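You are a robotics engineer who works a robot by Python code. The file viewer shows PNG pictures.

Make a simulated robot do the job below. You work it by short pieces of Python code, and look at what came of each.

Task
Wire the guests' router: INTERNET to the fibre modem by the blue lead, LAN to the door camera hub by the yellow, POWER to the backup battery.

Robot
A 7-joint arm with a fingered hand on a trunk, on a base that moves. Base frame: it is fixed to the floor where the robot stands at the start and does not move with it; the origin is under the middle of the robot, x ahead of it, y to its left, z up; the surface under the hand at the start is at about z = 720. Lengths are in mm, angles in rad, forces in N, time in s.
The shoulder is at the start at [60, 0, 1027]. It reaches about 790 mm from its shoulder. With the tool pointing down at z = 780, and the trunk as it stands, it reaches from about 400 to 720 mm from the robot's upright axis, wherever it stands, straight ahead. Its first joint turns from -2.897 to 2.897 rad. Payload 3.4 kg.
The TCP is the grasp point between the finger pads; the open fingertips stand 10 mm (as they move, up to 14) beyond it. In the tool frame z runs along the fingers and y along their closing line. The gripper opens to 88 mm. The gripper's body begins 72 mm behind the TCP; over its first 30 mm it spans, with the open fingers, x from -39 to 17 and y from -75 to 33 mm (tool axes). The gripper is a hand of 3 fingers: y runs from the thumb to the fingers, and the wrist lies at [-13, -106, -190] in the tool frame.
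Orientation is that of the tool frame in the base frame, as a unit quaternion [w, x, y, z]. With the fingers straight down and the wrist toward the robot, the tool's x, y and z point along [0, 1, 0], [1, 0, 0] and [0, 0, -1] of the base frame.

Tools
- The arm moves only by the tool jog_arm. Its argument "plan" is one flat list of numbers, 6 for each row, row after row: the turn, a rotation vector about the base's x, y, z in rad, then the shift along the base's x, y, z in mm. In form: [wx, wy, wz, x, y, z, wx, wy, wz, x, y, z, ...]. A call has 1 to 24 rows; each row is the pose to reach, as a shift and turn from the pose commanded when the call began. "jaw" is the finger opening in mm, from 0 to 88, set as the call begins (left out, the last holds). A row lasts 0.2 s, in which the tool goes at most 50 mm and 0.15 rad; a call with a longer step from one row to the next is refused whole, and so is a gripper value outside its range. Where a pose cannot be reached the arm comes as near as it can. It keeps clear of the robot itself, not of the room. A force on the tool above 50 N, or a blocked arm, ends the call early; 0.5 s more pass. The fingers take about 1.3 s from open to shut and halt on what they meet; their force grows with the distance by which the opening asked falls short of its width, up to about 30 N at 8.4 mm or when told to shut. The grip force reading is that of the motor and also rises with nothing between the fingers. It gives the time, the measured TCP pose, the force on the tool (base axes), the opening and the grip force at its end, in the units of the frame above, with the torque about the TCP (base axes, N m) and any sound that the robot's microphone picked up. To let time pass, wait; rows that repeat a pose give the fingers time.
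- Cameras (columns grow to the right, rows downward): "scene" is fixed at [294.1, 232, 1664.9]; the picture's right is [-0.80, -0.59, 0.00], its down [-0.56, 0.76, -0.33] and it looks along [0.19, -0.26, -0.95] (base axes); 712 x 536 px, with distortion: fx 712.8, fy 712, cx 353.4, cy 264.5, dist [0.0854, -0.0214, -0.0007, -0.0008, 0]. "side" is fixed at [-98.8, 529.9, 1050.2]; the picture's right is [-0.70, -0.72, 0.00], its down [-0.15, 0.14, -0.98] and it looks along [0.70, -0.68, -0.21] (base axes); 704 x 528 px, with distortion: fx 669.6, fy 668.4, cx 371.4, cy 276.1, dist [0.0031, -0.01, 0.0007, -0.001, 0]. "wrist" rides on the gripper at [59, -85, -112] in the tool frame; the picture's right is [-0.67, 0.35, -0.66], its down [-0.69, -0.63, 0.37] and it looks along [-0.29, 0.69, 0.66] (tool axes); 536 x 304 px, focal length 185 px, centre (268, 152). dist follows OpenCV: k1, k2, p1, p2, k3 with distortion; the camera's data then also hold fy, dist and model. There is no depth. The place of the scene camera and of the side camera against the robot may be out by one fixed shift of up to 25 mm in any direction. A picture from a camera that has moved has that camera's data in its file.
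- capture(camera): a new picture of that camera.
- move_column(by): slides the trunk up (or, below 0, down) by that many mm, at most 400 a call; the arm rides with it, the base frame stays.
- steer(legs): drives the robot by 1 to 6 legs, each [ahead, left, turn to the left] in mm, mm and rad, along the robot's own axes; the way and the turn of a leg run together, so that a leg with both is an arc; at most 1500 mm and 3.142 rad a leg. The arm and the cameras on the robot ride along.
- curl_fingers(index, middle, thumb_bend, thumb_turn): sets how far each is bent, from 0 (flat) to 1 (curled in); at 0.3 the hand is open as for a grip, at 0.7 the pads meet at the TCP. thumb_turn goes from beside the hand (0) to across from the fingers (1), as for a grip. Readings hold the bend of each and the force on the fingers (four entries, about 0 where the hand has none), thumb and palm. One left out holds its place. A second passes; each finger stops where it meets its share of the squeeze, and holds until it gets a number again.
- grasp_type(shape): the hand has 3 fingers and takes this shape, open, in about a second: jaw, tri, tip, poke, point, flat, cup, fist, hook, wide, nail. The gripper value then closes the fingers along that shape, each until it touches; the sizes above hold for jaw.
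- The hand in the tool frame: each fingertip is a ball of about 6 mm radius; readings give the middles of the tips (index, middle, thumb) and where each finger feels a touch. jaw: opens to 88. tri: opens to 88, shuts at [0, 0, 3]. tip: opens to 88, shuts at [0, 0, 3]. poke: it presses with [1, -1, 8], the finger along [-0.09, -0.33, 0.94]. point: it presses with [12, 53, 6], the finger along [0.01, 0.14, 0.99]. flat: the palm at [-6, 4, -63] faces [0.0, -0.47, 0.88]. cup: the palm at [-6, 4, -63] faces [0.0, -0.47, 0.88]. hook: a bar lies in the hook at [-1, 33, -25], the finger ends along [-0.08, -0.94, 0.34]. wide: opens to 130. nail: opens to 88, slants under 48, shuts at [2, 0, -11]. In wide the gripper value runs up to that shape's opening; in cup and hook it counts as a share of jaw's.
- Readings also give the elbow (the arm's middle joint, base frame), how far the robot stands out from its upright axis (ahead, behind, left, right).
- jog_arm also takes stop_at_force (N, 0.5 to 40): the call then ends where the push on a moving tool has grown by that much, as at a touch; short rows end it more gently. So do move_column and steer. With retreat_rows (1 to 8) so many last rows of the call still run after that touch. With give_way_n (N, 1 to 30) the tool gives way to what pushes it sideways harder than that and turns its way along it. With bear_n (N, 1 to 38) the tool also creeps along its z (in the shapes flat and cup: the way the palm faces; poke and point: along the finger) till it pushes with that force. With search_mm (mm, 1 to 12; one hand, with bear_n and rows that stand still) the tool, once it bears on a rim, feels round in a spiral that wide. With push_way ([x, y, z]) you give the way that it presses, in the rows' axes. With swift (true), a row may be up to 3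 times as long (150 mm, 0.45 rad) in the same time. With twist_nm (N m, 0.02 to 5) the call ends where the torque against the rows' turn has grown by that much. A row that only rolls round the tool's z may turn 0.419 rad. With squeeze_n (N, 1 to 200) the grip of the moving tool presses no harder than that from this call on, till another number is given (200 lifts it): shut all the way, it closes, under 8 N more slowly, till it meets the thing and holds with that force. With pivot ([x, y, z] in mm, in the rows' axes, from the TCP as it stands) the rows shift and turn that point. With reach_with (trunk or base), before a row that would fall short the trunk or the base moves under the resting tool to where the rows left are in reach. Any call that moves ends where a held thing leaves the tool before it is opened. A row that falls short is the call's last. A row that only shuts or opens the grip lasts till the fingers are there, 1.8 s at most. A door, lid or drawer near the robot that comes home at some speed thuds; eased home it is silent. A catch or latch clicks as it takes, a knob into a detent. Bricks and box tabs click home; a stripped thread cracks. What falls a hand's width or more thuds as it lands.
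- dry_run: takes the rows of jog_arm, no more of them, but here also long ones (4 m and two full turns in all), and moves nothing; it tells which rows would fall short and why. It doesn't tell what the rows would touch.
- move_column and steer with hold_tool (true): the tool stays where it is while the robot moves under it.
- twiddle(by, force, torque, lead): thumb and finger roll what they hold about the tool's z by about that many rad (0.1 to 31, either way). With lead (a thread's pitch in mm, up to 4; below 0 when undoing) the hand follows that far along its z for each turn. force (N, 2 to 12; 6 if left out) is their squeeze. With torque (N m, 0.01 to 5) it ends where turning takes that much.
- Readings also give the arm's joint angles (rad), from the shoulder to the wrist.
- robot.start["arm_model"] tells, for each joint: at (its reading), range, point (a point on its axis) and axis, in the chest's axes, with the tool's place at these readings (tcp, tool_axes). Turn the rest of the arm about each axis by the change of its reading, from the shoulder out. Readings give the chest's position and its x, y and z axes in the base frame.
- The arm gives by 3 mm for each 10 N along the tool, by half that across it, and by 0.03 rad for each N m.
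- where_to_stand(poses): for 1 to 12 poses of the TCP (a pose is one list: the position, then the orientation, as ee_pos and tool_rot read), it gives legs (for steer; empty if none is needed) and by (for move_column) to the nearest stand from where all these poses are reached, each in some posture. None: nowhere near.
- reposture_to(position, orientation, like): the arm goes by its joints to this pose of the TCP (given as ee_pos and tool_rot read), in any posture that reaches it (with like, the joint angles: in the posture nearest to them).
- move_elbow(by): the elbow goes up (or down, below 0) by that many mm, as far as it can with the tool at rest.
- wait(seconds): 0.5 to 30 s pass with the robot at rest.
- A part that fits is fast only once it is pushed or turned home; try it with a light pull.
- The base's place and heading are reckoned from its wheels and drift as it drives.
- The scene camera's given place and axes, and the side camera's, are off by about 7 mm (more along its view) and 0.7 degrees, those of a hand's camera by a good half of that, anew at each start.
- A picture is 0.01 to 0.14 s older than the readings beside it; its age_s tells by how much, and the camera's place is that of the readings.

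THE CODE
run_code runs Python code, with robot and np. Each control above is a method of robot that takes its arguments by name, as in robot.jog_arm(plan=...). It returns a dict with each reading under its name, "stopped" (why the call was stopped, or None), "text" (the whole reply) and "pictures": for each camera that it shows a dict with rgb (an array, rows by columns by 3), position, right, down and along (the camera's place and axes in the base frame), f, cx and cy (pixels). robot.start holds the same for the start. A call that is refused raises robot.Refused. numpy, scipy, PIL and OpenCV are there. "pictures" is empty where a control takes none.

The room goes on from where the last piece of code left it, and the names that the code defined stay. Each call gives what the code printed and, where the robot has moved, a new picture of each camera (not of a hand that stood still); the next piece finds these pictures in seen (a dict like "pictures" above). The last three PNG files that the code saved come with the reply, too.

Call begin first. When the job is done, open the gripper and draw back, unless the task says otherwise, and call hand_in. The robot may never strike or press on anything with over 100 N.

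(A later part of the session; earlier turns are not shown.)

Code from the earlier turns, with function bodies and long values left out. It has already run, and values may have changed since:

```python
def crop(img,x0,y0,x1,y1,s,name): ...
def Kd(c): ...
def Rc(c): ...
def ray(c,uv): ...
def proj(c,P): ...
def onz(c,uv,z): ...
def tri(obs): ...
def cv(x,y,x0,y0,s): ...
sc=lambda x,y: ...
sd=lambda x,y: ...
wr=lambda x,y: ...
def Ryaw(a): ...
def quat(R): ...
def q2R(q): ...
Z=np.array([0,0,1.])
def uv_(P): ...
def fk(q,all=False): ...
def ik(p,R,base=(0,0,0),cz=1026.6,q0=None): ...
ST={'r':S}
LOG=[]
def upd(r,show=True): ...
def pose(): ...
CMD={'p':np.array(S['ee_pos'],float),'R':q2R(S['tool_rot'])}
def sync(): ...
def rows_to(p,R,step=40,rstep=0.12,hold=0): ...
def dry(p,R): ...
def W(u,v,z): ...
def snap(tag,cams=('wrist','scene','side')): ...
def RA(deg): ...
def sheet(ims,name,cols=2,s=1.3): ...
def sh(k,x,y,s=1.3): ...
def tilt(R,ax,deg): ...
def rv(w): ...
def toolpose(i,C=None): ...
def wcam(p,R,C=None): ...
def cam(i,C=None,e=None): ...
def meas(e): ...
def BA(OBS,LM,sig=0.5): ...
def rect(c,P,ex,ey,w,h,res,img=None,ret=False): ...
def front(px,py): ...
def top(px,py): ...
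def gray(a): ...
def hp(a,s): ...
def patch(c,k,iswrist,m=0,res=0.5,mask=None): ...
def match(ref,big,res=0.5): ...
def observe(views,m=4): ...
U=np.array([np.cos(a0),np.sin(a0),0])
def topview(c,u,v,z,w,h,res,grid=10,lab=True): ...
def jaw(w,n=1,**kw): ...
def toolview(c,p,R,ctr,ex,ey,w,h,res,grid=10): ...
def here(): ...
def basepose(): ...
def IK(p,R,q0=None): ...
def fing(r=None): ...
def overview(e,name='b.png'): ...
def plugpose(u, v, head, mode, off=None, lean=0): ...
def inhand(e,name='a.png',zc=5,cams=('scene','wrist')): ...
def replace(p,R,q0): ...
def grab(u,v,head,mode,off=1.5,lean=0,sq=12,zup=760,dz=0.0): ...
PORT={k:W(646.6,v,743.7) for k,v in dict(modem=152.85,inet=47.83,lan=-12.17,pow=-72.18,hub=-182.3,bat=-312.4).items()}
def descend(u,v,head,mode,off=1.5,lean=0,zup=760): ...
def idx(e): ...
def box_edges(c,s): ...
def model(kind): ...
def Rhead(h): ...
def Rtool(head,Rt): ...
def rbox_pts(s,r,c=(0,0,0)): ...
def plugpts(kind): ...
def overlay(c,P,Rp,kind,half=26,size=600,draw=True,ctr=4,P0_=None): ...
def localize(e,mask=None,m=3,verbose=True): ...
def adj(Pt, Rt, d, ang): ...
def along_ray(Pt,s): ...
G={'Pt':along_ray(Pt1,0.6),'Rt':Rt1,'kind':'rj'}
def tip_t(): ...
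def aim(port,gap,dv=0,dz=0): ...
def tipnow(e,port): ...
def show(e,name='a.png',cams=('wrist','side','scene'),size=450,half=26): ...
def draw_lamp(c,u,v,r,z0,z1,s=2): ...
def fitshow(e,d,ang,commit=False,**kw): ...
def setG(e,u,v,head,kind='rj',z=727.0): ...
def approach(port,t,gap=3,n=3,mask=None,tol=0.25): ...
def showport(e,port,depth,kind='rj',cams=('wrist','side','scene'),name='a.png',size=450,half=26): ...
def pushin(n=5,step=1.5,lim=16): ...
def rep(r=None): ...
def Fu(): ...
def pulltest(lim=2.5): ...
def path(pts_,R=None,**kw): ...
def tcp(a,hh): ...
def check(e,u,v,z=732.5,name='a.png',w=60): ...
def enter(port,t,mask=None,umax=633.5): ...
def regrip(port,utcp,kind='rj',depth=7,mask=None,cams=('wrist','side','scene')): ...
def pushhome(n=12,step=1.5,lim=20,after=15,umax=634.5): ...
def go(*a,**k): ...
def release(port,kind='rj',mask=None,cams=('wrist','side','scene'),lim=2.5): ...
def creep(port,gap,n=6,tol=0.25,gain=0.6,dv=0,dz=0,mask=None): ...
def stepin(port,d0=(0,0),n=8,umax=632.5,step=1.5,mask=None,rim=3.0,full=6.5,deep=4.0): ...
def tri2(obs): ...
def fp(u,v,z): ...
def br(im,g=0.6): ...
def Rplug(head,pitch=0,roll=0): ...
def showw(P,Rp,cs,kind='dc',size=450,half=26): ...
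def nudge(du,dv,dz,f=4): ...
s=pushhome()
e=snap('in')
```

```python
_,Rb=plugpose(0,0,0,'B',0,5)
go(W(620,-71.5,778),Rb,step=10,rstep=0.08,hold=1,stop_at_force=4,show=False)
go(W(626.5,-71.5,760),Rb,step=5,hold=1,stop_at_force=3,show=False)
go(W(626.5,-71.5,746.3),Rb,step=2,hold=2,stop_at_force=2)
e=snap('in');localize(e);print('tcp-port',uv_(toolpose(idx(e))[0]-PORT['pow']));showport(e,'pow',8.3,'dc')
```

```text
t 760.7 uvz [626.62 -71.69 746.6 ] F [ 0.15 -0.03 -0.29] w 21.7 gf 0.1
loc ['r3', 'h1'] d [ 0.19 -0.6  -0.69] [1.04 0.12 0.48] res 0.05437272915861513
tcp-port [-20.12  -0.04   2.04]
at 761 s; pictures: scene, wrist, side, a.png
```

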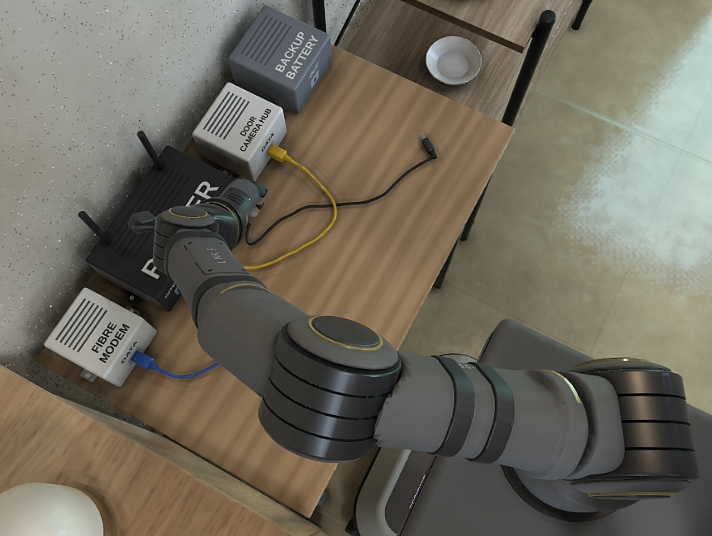

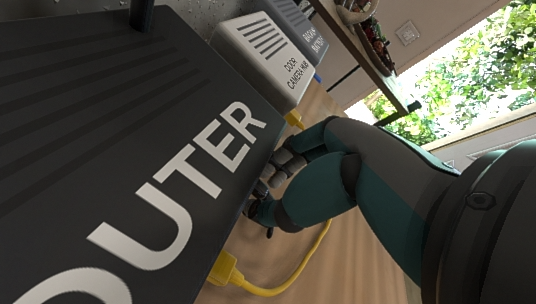

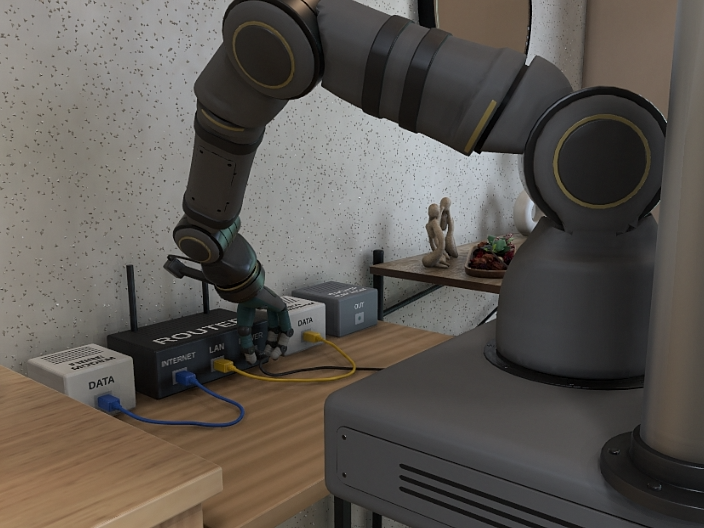

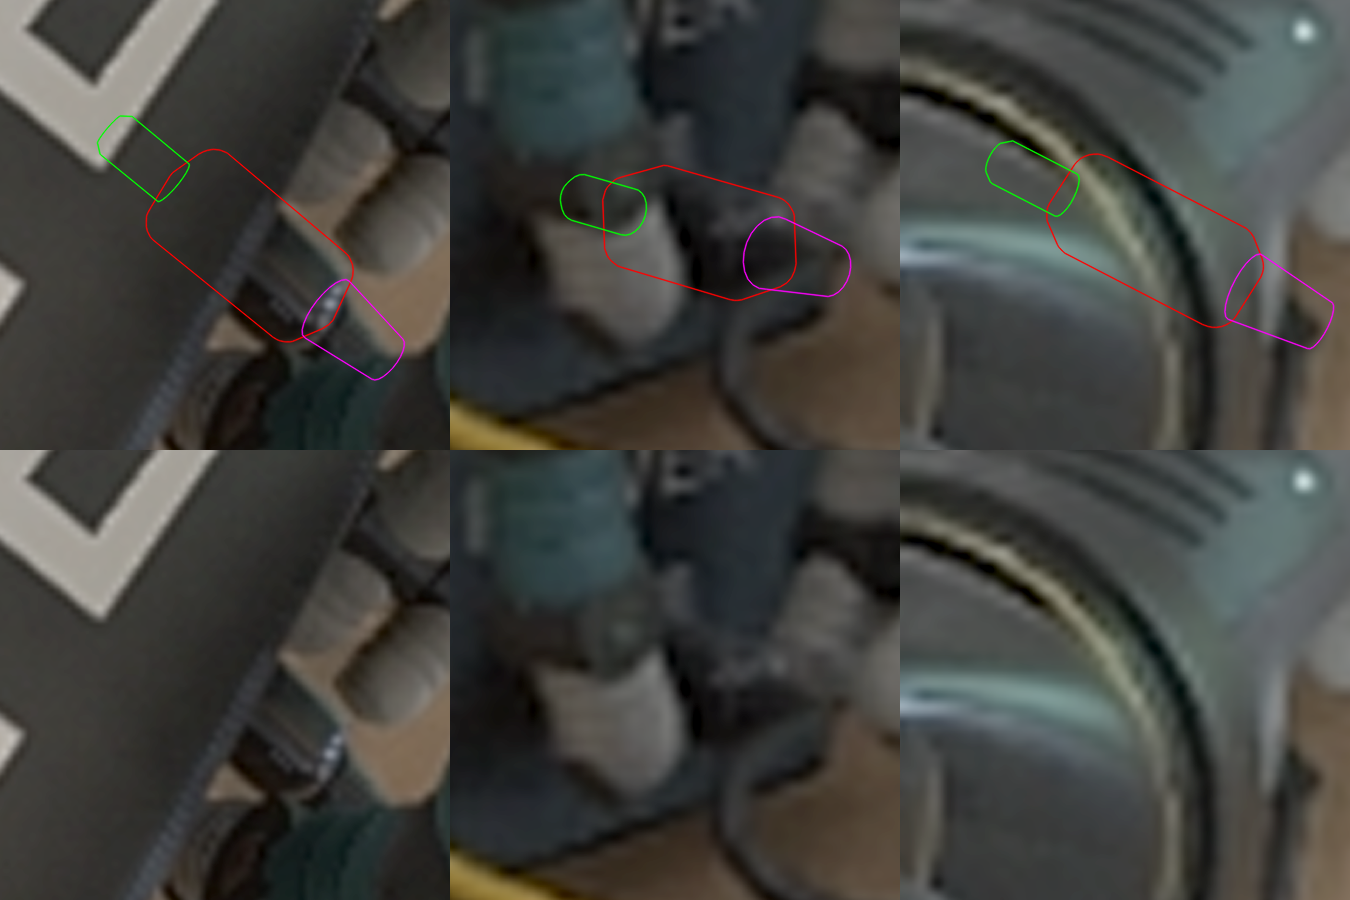

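```python
go(CMD['p']+W(0.8,0.3,0.2),hold=2)
jaw(0,4,squeeze_n=15);rep();fing()
s=pushhome(n=12,lim=19);print('snapped',s)
e=snap('in');localize(e);print('tcp-port',uv_(toolpose(idx(e))[0]-PORT['pow']));showport(e,'pow',9.5,'dc')
```

```text
t 761.4 uvz [627.55 -71.52 745.6 ] F [-0.15  0.14  0.32] w 21.7 gf 0.1
t 762.9 uvz [628.26 -73.02 745.2 ] F [-0.32 -0.69  0.27] w 7.3 gf 15.5
   tips [[4.2, 8.5, 2.8], [-8.9, 7.7, 3.7], [-0.2, -9.9, 1.8]] ff [9.5, 5.1, 0.0, 0.0, 13.4, 0.0] touch [[3.7, 6.6, 3.5], [-7.0, 4.4, 2.4], [0.5, -7.1, 1.7]]
t 763.9 uvz [628.74 -73.19 745.2 ] F [-3.24 -0.41 -0.17] w 7.2 gf 14.7
t 764.9 uvz [629.21 -71.94 745.5 ] F [-6.12 -0.77 -0.16] w 7.2 gf 15.3
t 765.9 uvz [628.91 -73.41 746.3 ] F [-7.47 -0.16 -0.17] w 7.3 gf 15.1
t 766.9 uvz [629.99 -71.34 745.7 ] F [-8.95 -0.56  0.06] w 7.5 gf 15.5
t 767.9 uvz [631.21 -72.81 745.8 ] F [-9.41 -0.5   0.03] w 7.5 gf 14.9
t 768.9 uvz [631.31 -72.82 745.5 ] F [-11.76  -0.12   0.15] w 7.0 gf 15.1
t 769.9 uvz [632.6 -73.7 745.8] F [-15.33   0.07  -0.08] w 7.0 gf 15.0
t 770.9 uvz [633.82 -73.66 745.1 ] F [-15.88   0.42   0.84] w 7.0 gf 14.4
t 771.9 uvz [634.53 -72.85 745.7 ] F [-16.01  -0.26   0.08] w 7.0 gf 14.6
   tips [[3.6, 7.5, 3.6], [-9.2, 8.8, 2.9], [-0.9, -10.8, 2.5]] ff [9.2, 4.4, 0.0, 0.0, 13.7, 0.1] touch [[3.3, 5.0, 3.6], [-9.3, 5.2, 3.1], [-1.3, -6.8, 1.8]]
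snapped False
loc ['h1'] d [ 0.33  0.04 -0.17] [0.07 0.08 0.15] res 0.00800719228749358
tcp-port [-11.74  -0.16   1.74]
at 772 s; pictures: scene, wrist, side, a.png
```

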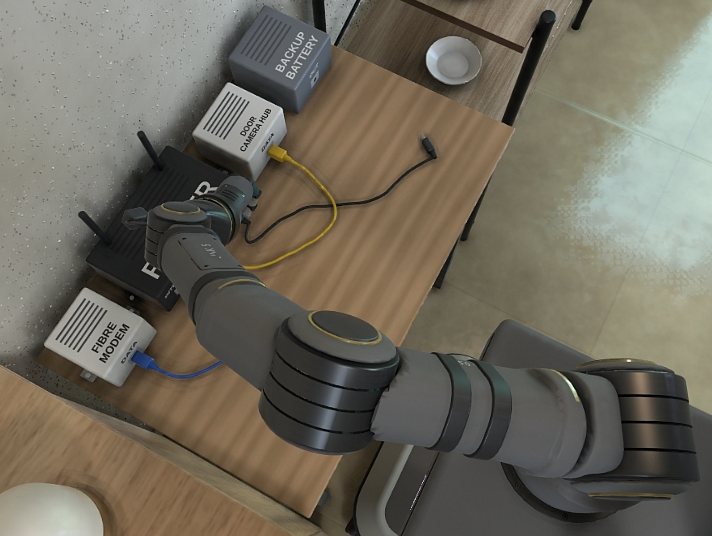

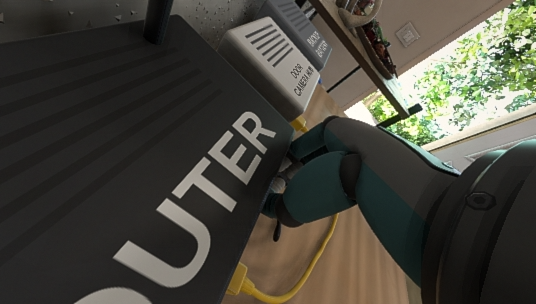

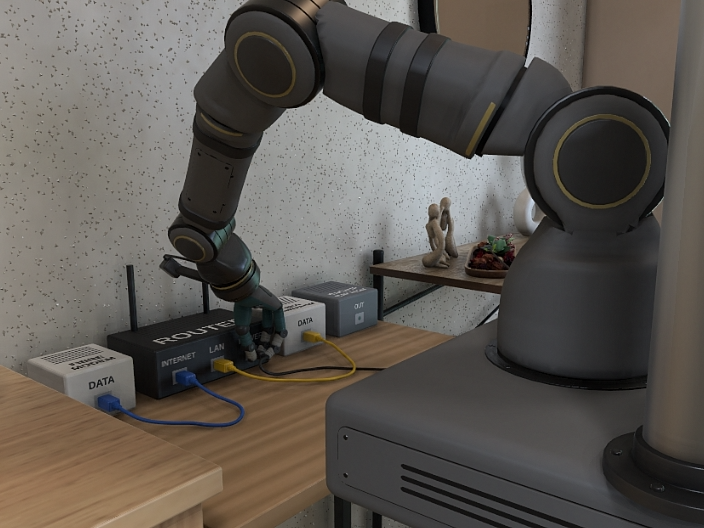

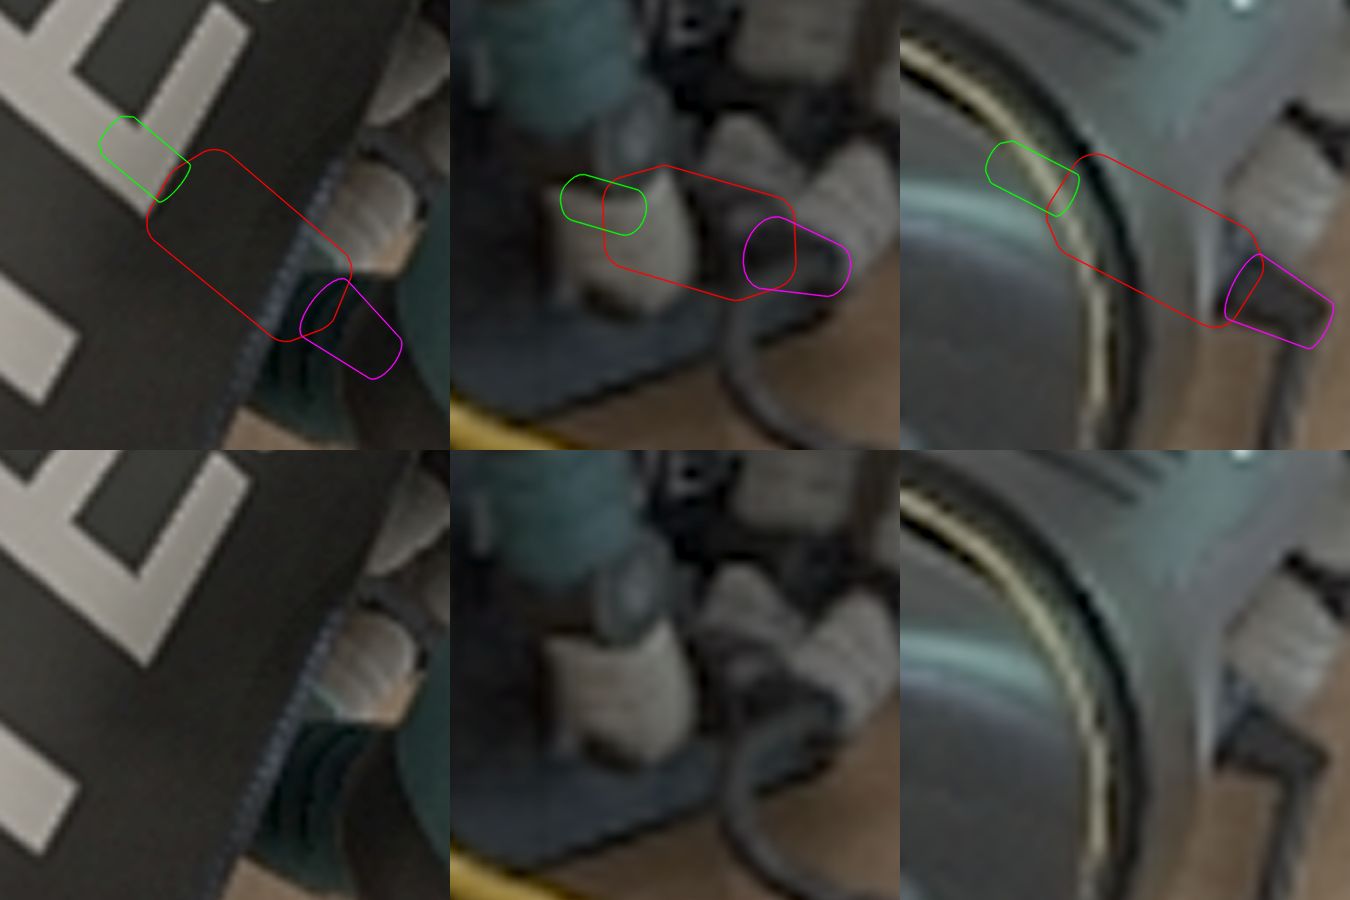

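```python
for k in range(14):
    go(CMD['p']-(1.5 if Fu()<-7 else 0.8)*U,hold=2,show=False)
    if Fu()>-3.5: break
rep()
jaw(22,4)
go(CMD['p']-6*U+6*Z,step=3,hold=1,stop_at_force=4,show=False)
go(CMD['p']-15*U+25*Z,step=5,hold=2,stop_at_force=4,show=False)
go(W(585,-125,785),RA(-70),step=10,hold=2,stop_at_force=4)
e=snap('in');localize(e);showport(e,'pow',9.5,'dc',cams=('wrist','side'),size=620)
```

```text
t 776.3 uvz [632.68 -73.11 746.1 ] F [-2.23 -1.95 -0.33] w 7.0 gf 14.7
t 784.0 uvz [ 587.82 -126.06  785.1 ] F [ 0.54 -0.    0.21] w 21.1 gf 0.0
loc ['r3', 'h1'] d [-0.38 -0.63 -0.41] [ 0.22  0.13 -0.24] res 0.01321890130287784
at 784 s; pictures: scene, wrist, side, a.png
```

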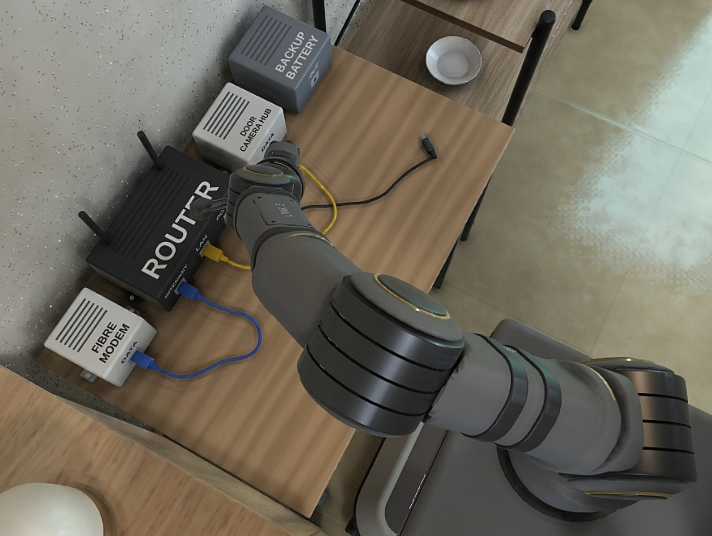

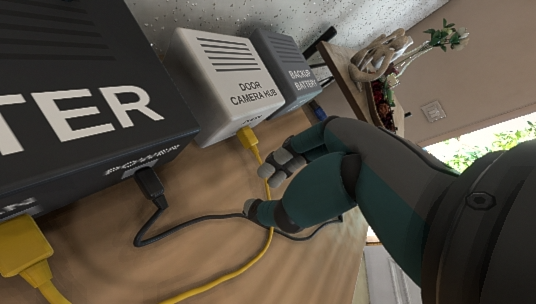

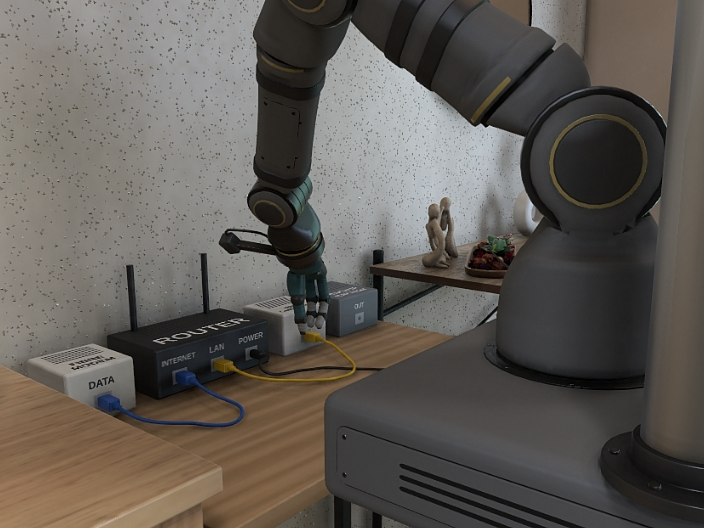

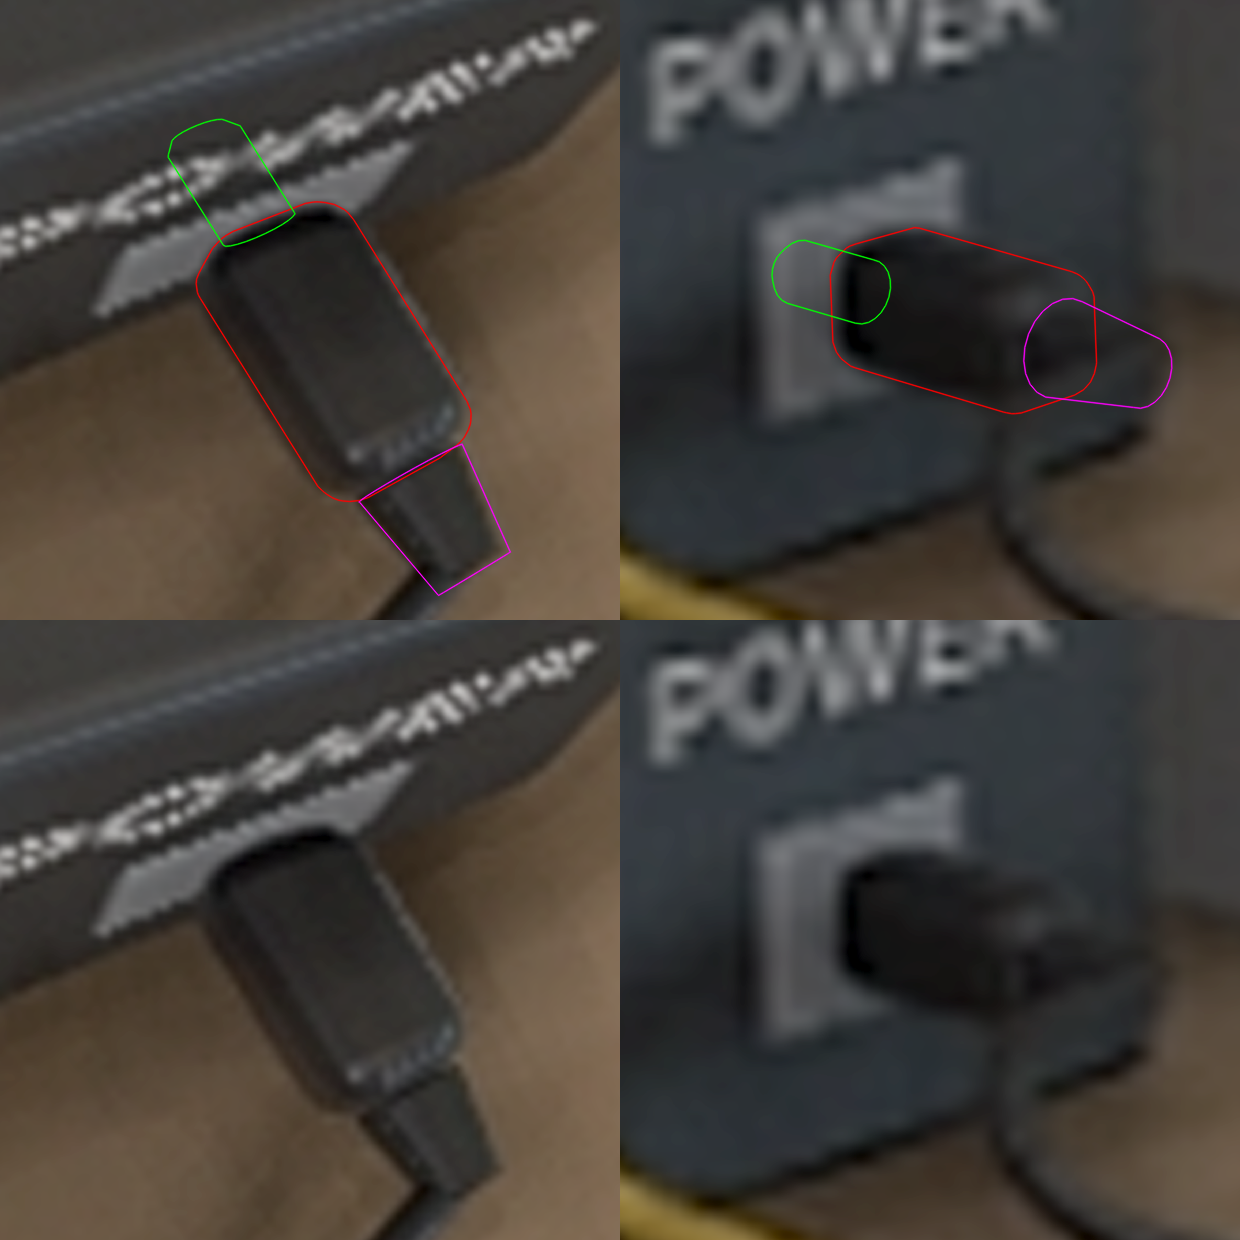

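```python
sc=br(topview(cam('scene',e=e),462,-300,730,90,70,0.15))
go(W(540,-200,810),RA(-90),step=25,show=False)
go(W(440,-330,785),RA(-90),step=25,hold=2);print(ST['r']['joint angles'])
e1=snap('br');localize(e1)
go(W(440,-280,775),RA(-110),step=25,hold=2);print(ST['r']['joint angles'])
e2=snap('br');localize(e2)
sheet([br(topview(cam(idx(e1)),462,-300,730,90,70,0.15)),br(topview(cam(idx(e2)),462,-300,730,90,70,0.15)),sc],'a.png',2,1)
```

```text
t 787.2 uvz [ 442.03 -328.81  783.8 ] F [-0.49 -0.19 -0.21] w 21.1 gf 0.2
[0.087, 0.77, -0.73, 1.974, -0.295, 0.176, 1.304]
no landmarks
t 788.5 uvz [ 441.1  -280.37  774.9 ] F [-0.48  0.12 -0.04] w 21.1 gf 0.0
[-0.129, 0.852, -0.799, 1.955, -0.157, 0.456, 1.627]
no landmarks
at 789 s; pictures: scene, wrist, side, a.png
```

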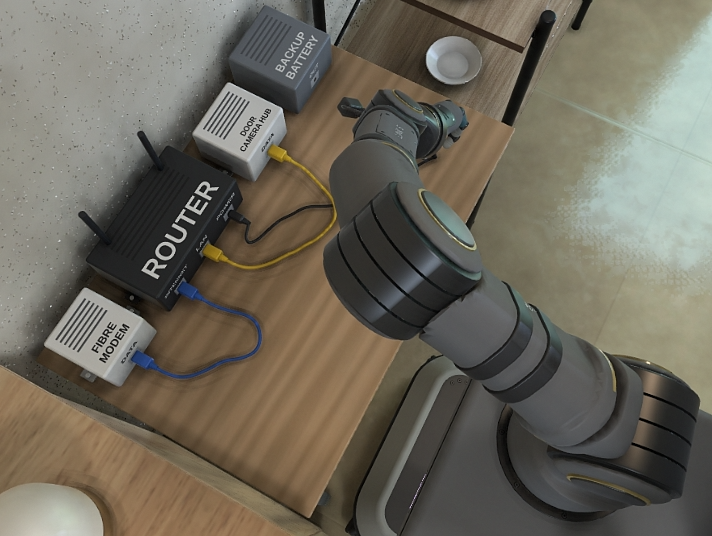

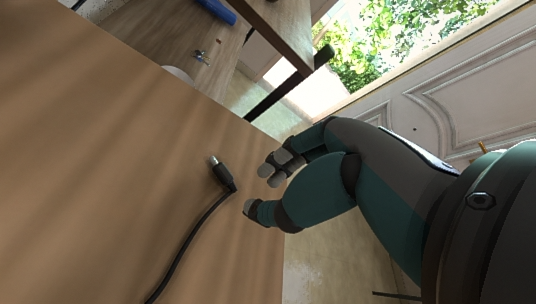

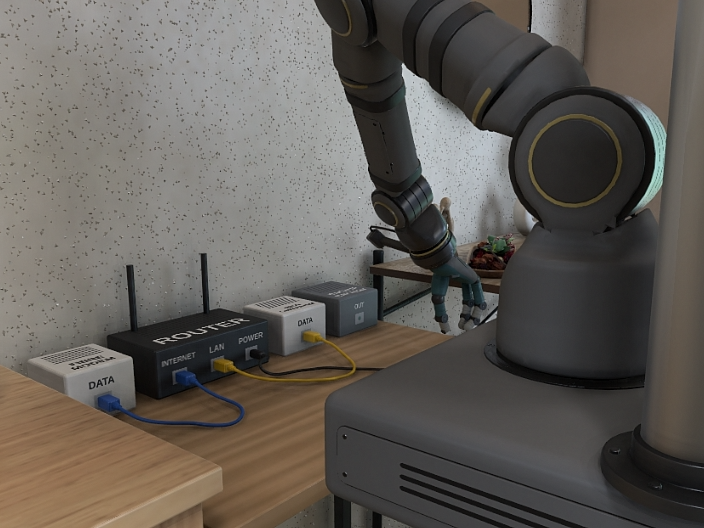

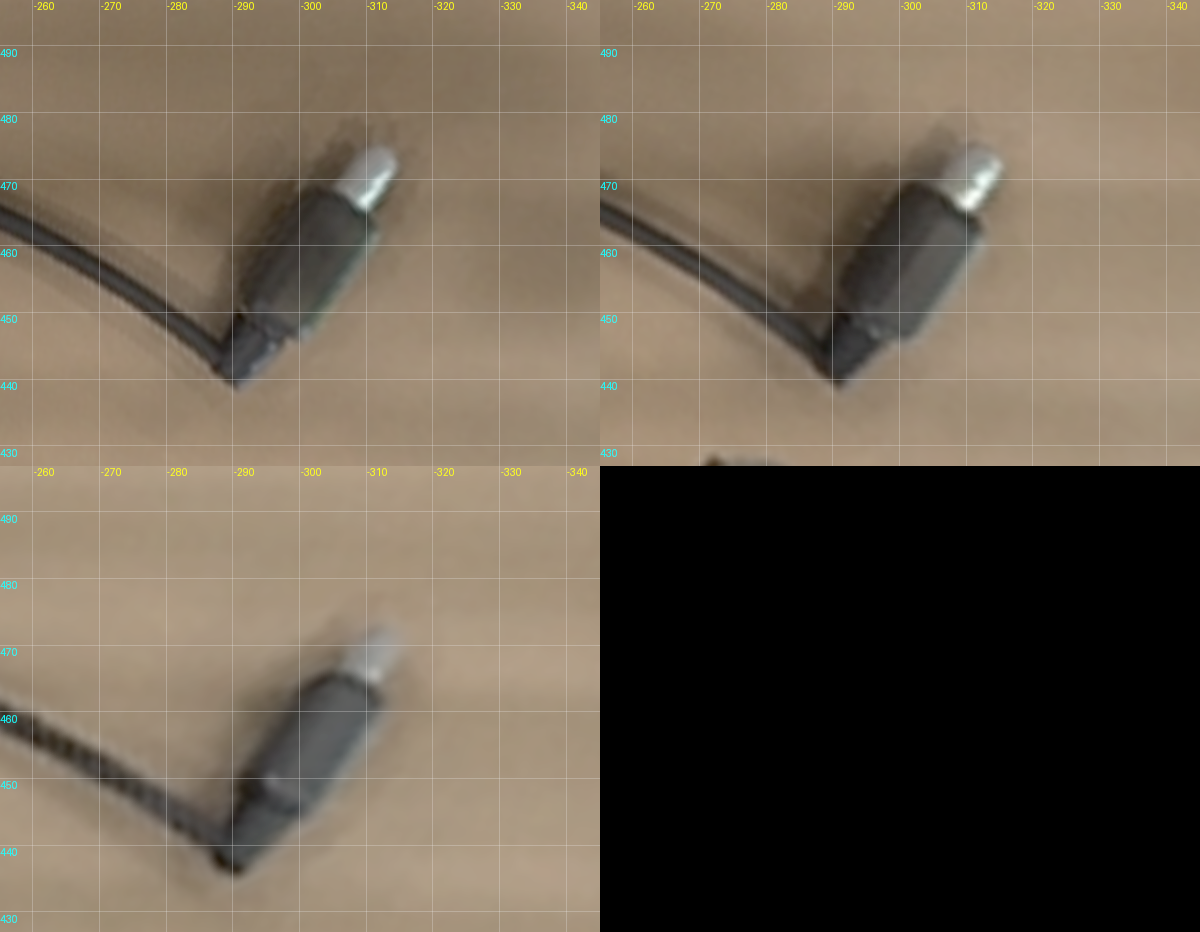

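```python
c1=cam(idx(e1));c2=cam(idx(e2));e_sc=[x for x in LOG if x['tag']=='in'][-1]
showw(W(456,-302,726.8),Rplug(-35,0),[c1,c2,cam('scene',e=e_sc)])
p,R=aim('bat',0);print(IK(p,R),IK(p+10*U,R));print(dry(p+60*Z-30*U,R))
```

```text
(array([ 0.14,  1.2 , -0.57,  1.16, -0.12,  0.58,  1.4 ]), np.float64(0.002834771327401236)) (array([ 0.16,  1.24, -0.57,  1.09, -0.11,  0.62,  1.39]), np.float64(0.0033209987684989384))
every row is in reach
fingertips at the last pose, as now bent (base frame): [[640.0, -248.0, 802.0], [627.0, -250.0, 802.0], [631.0, -215.0, 804.0]]
at 789 s; pictures: scene, wrist, side, a.png
```

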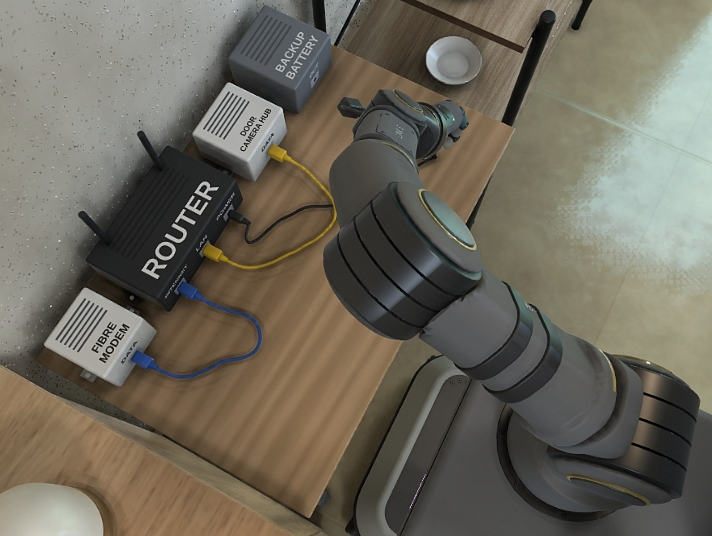

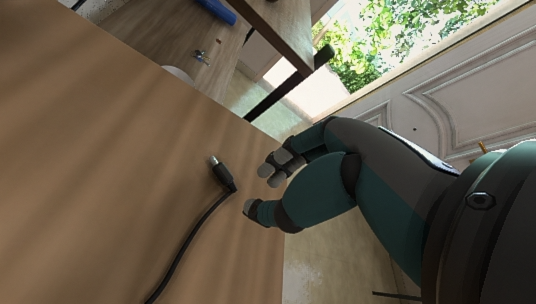

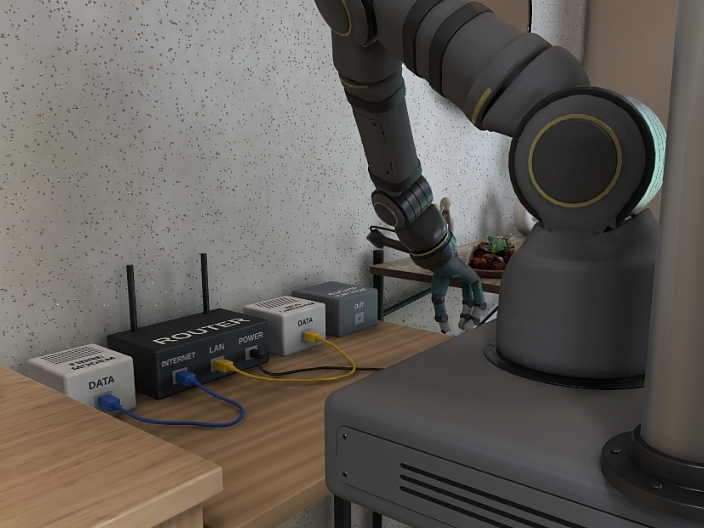

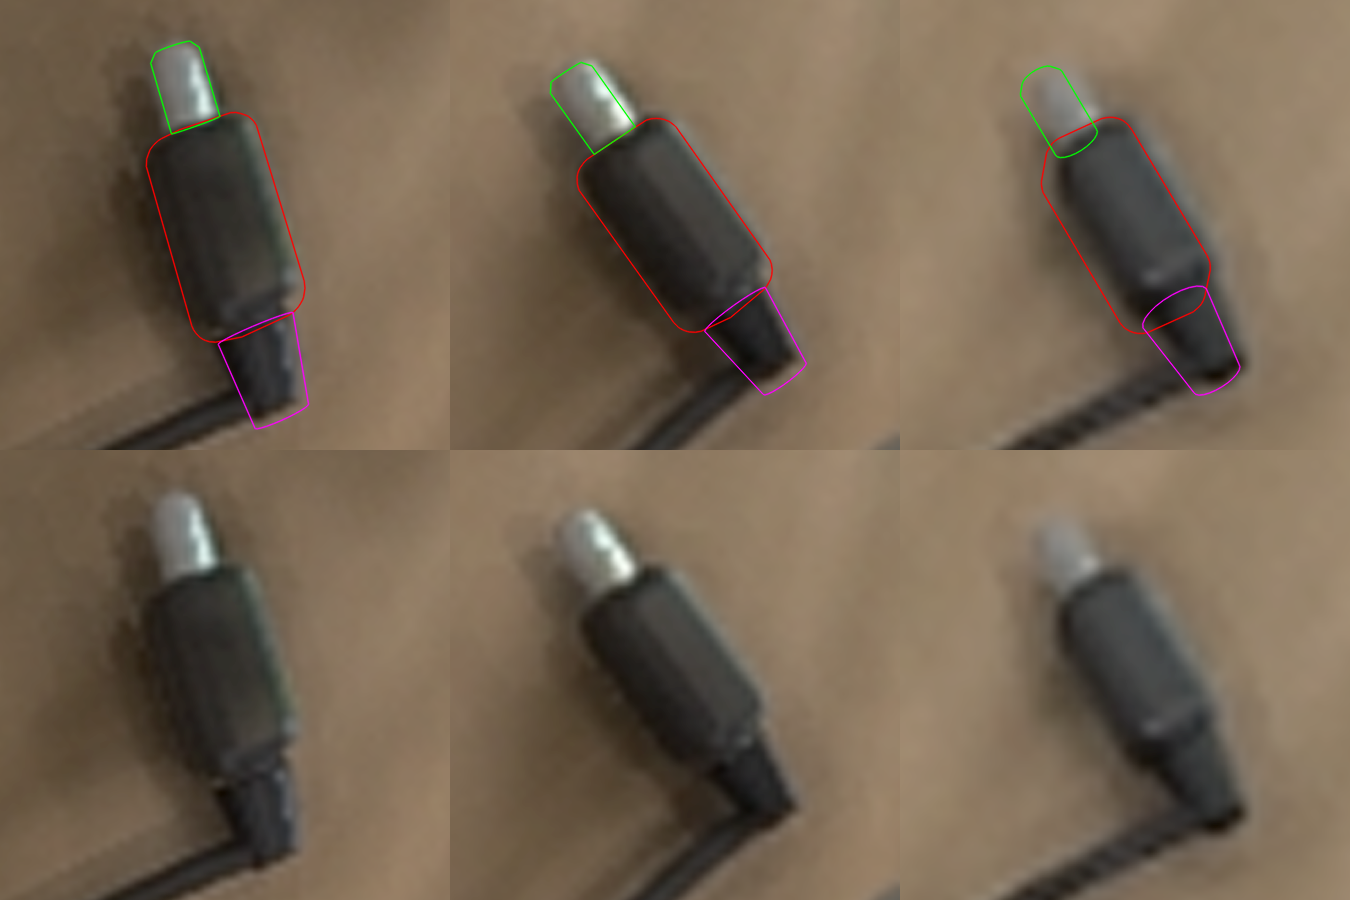

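```python
jaw(26,3)
e0=descend(456,-302.3,-35,'B',off=0.3,lean=4)
setG(e0,456,-302.3,-35,kind='dc',z=726.8);show(e0,cams=('wrist','scene'),size=620)
```

```text
STOP: stopped in row 10: the force on the tool changed by as much as was asked; the commanded pose now lies on the row's line, as far along as the tool got
t 794.7 uvz [ 457.9  -303.48  729.2 ] F [ 0.5  -0.07  0.1 ] w 27.1 gf 0.0
   tips [[5.3, 19.6, 2.9], [-8.7, 19.4, 3.1], [-0.3, -18.7, 1.6]] ff [0.0, 0.6, 0.0, 0.0, 0.0, 0.0] touch [None, [-12.9, 16.7, 8.1], None]
Pt [-1.3  -0.21  2.95]
at 795 s; pictures: scene, wrist, side, a.png
```

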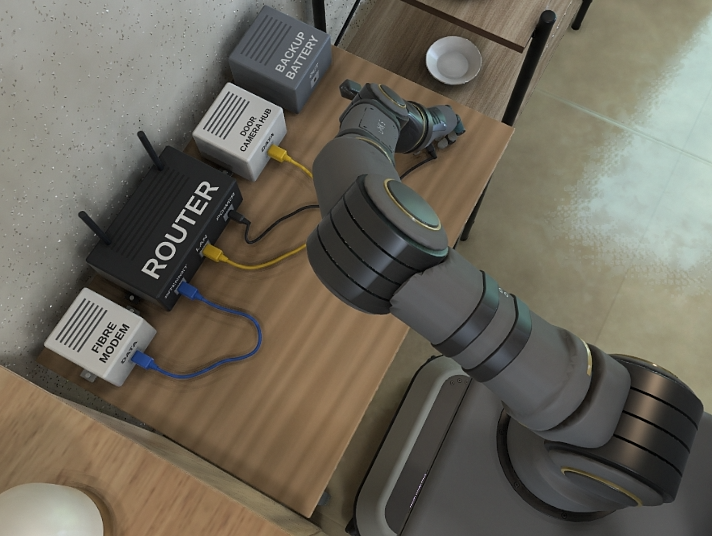

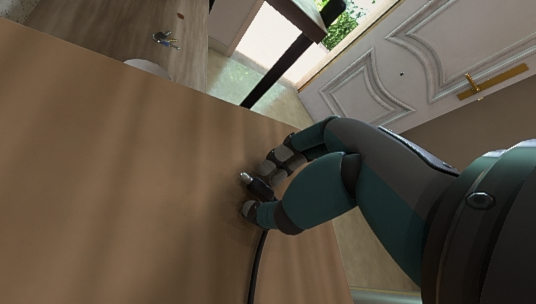

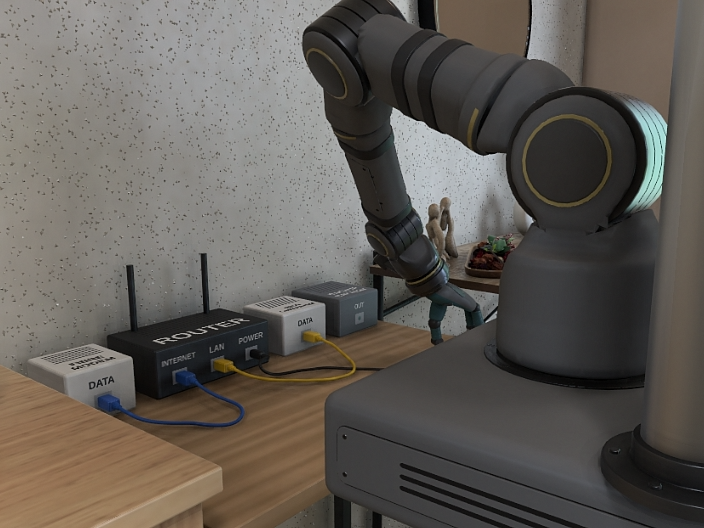

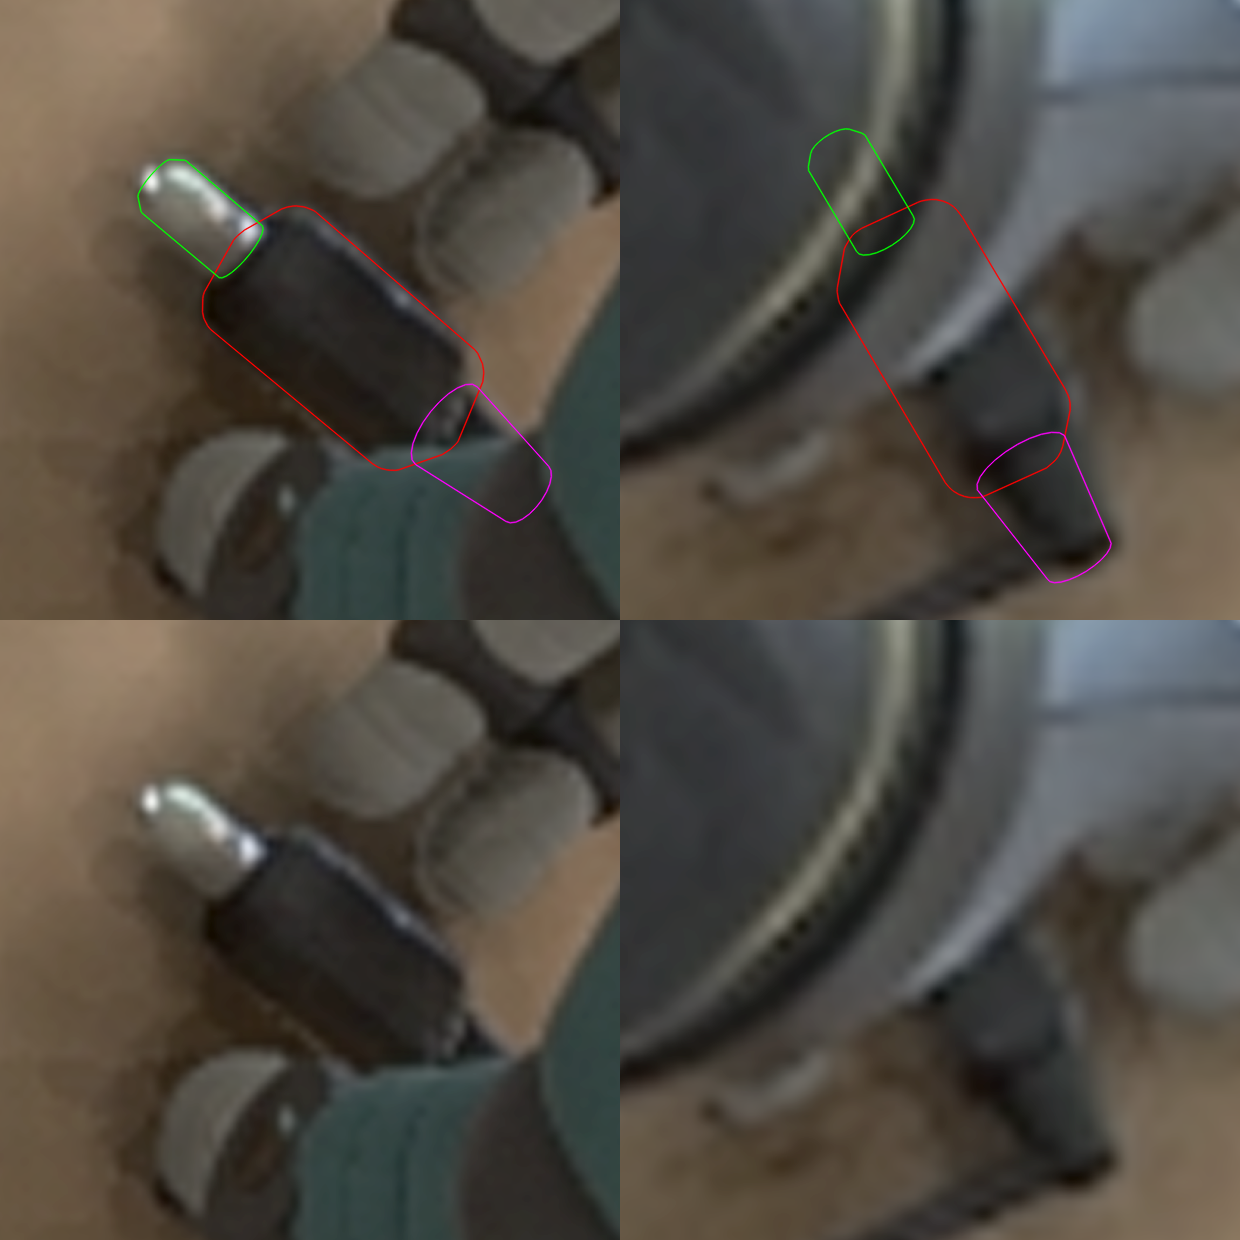

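```python
jaw(0,4,squeeze_n=11);rep();fing()
go(CMD['p']+W(3,2,20),step=4,hold=1,show=False);fing()
go(W(520,-300,758),Rtool(-10,G['Rt']),step=8,rstep=0.06,stop_at_force=4,show=False)
go(W(580,-300,756),Rtool(20,G['Rt']),step=8,rstep=0.06,hold=3,stop_at_force=4);fing();print(ST['r']['joint angles'])
e=snap('held');localize(e);show(e,cams=('wrist','side'),size=620,half=28)
```

```text
t 796.7 uvz [ 457.9  -303.48  729.1 ] F [-0.11 -0.18  0.67] w 9.5 gf 11.4
   tips [[4.7, 9.2, 3.1], [-8.5, 10.3, 2.7], [-0.1, -10.8, 2.0]] ff [5.9, 3.3, 0.1, 0.0, 9.2, 0.0] touch [[5.1, 6.1, 3.3], [-9.0, 5.8, 2.5], [-0.4, -5.8, 2.7]]
   tips [[4.7, 9.2, 3.1], [-8.5, 10.3, 2.7], [-0.1, -10.8, 2.0]] ff [6.0, 3.3, 0.0, 0.0, 9.2, 0.1] touch [[5.5, 6.3, 2.9], [-9.4, 4.4, 2.5], [0.0, -6.4, 1.7]]
t 804.4 uvz [ 578.65 -300.47  756.5 ] F [-0.08 -0.05 -0.02] w 9.1 gf 11.3
   tips [[4.7, 9.2, 3.1], [-8.5, 10.3, 2.7], [-0.1, -10.8, 2.0]] ff [5.9, 3.2, 0.1, 0.0, 9.1, 0.1] touch [[5.0, 6.0, 2.4], [-9.1, 4.8, 3.5], [0.1, -6.1, 1.7]]
[0.202, 0.927, -0.475, 1.628, -0.305, 0.145, 1.148]
loc ['tbat'] d [ 0.08  0.11 -0.08] [0.   0.02 0.04] res 0.0029281196783301766
at 804 s; pictures: scene, wrist, side, a.png
```

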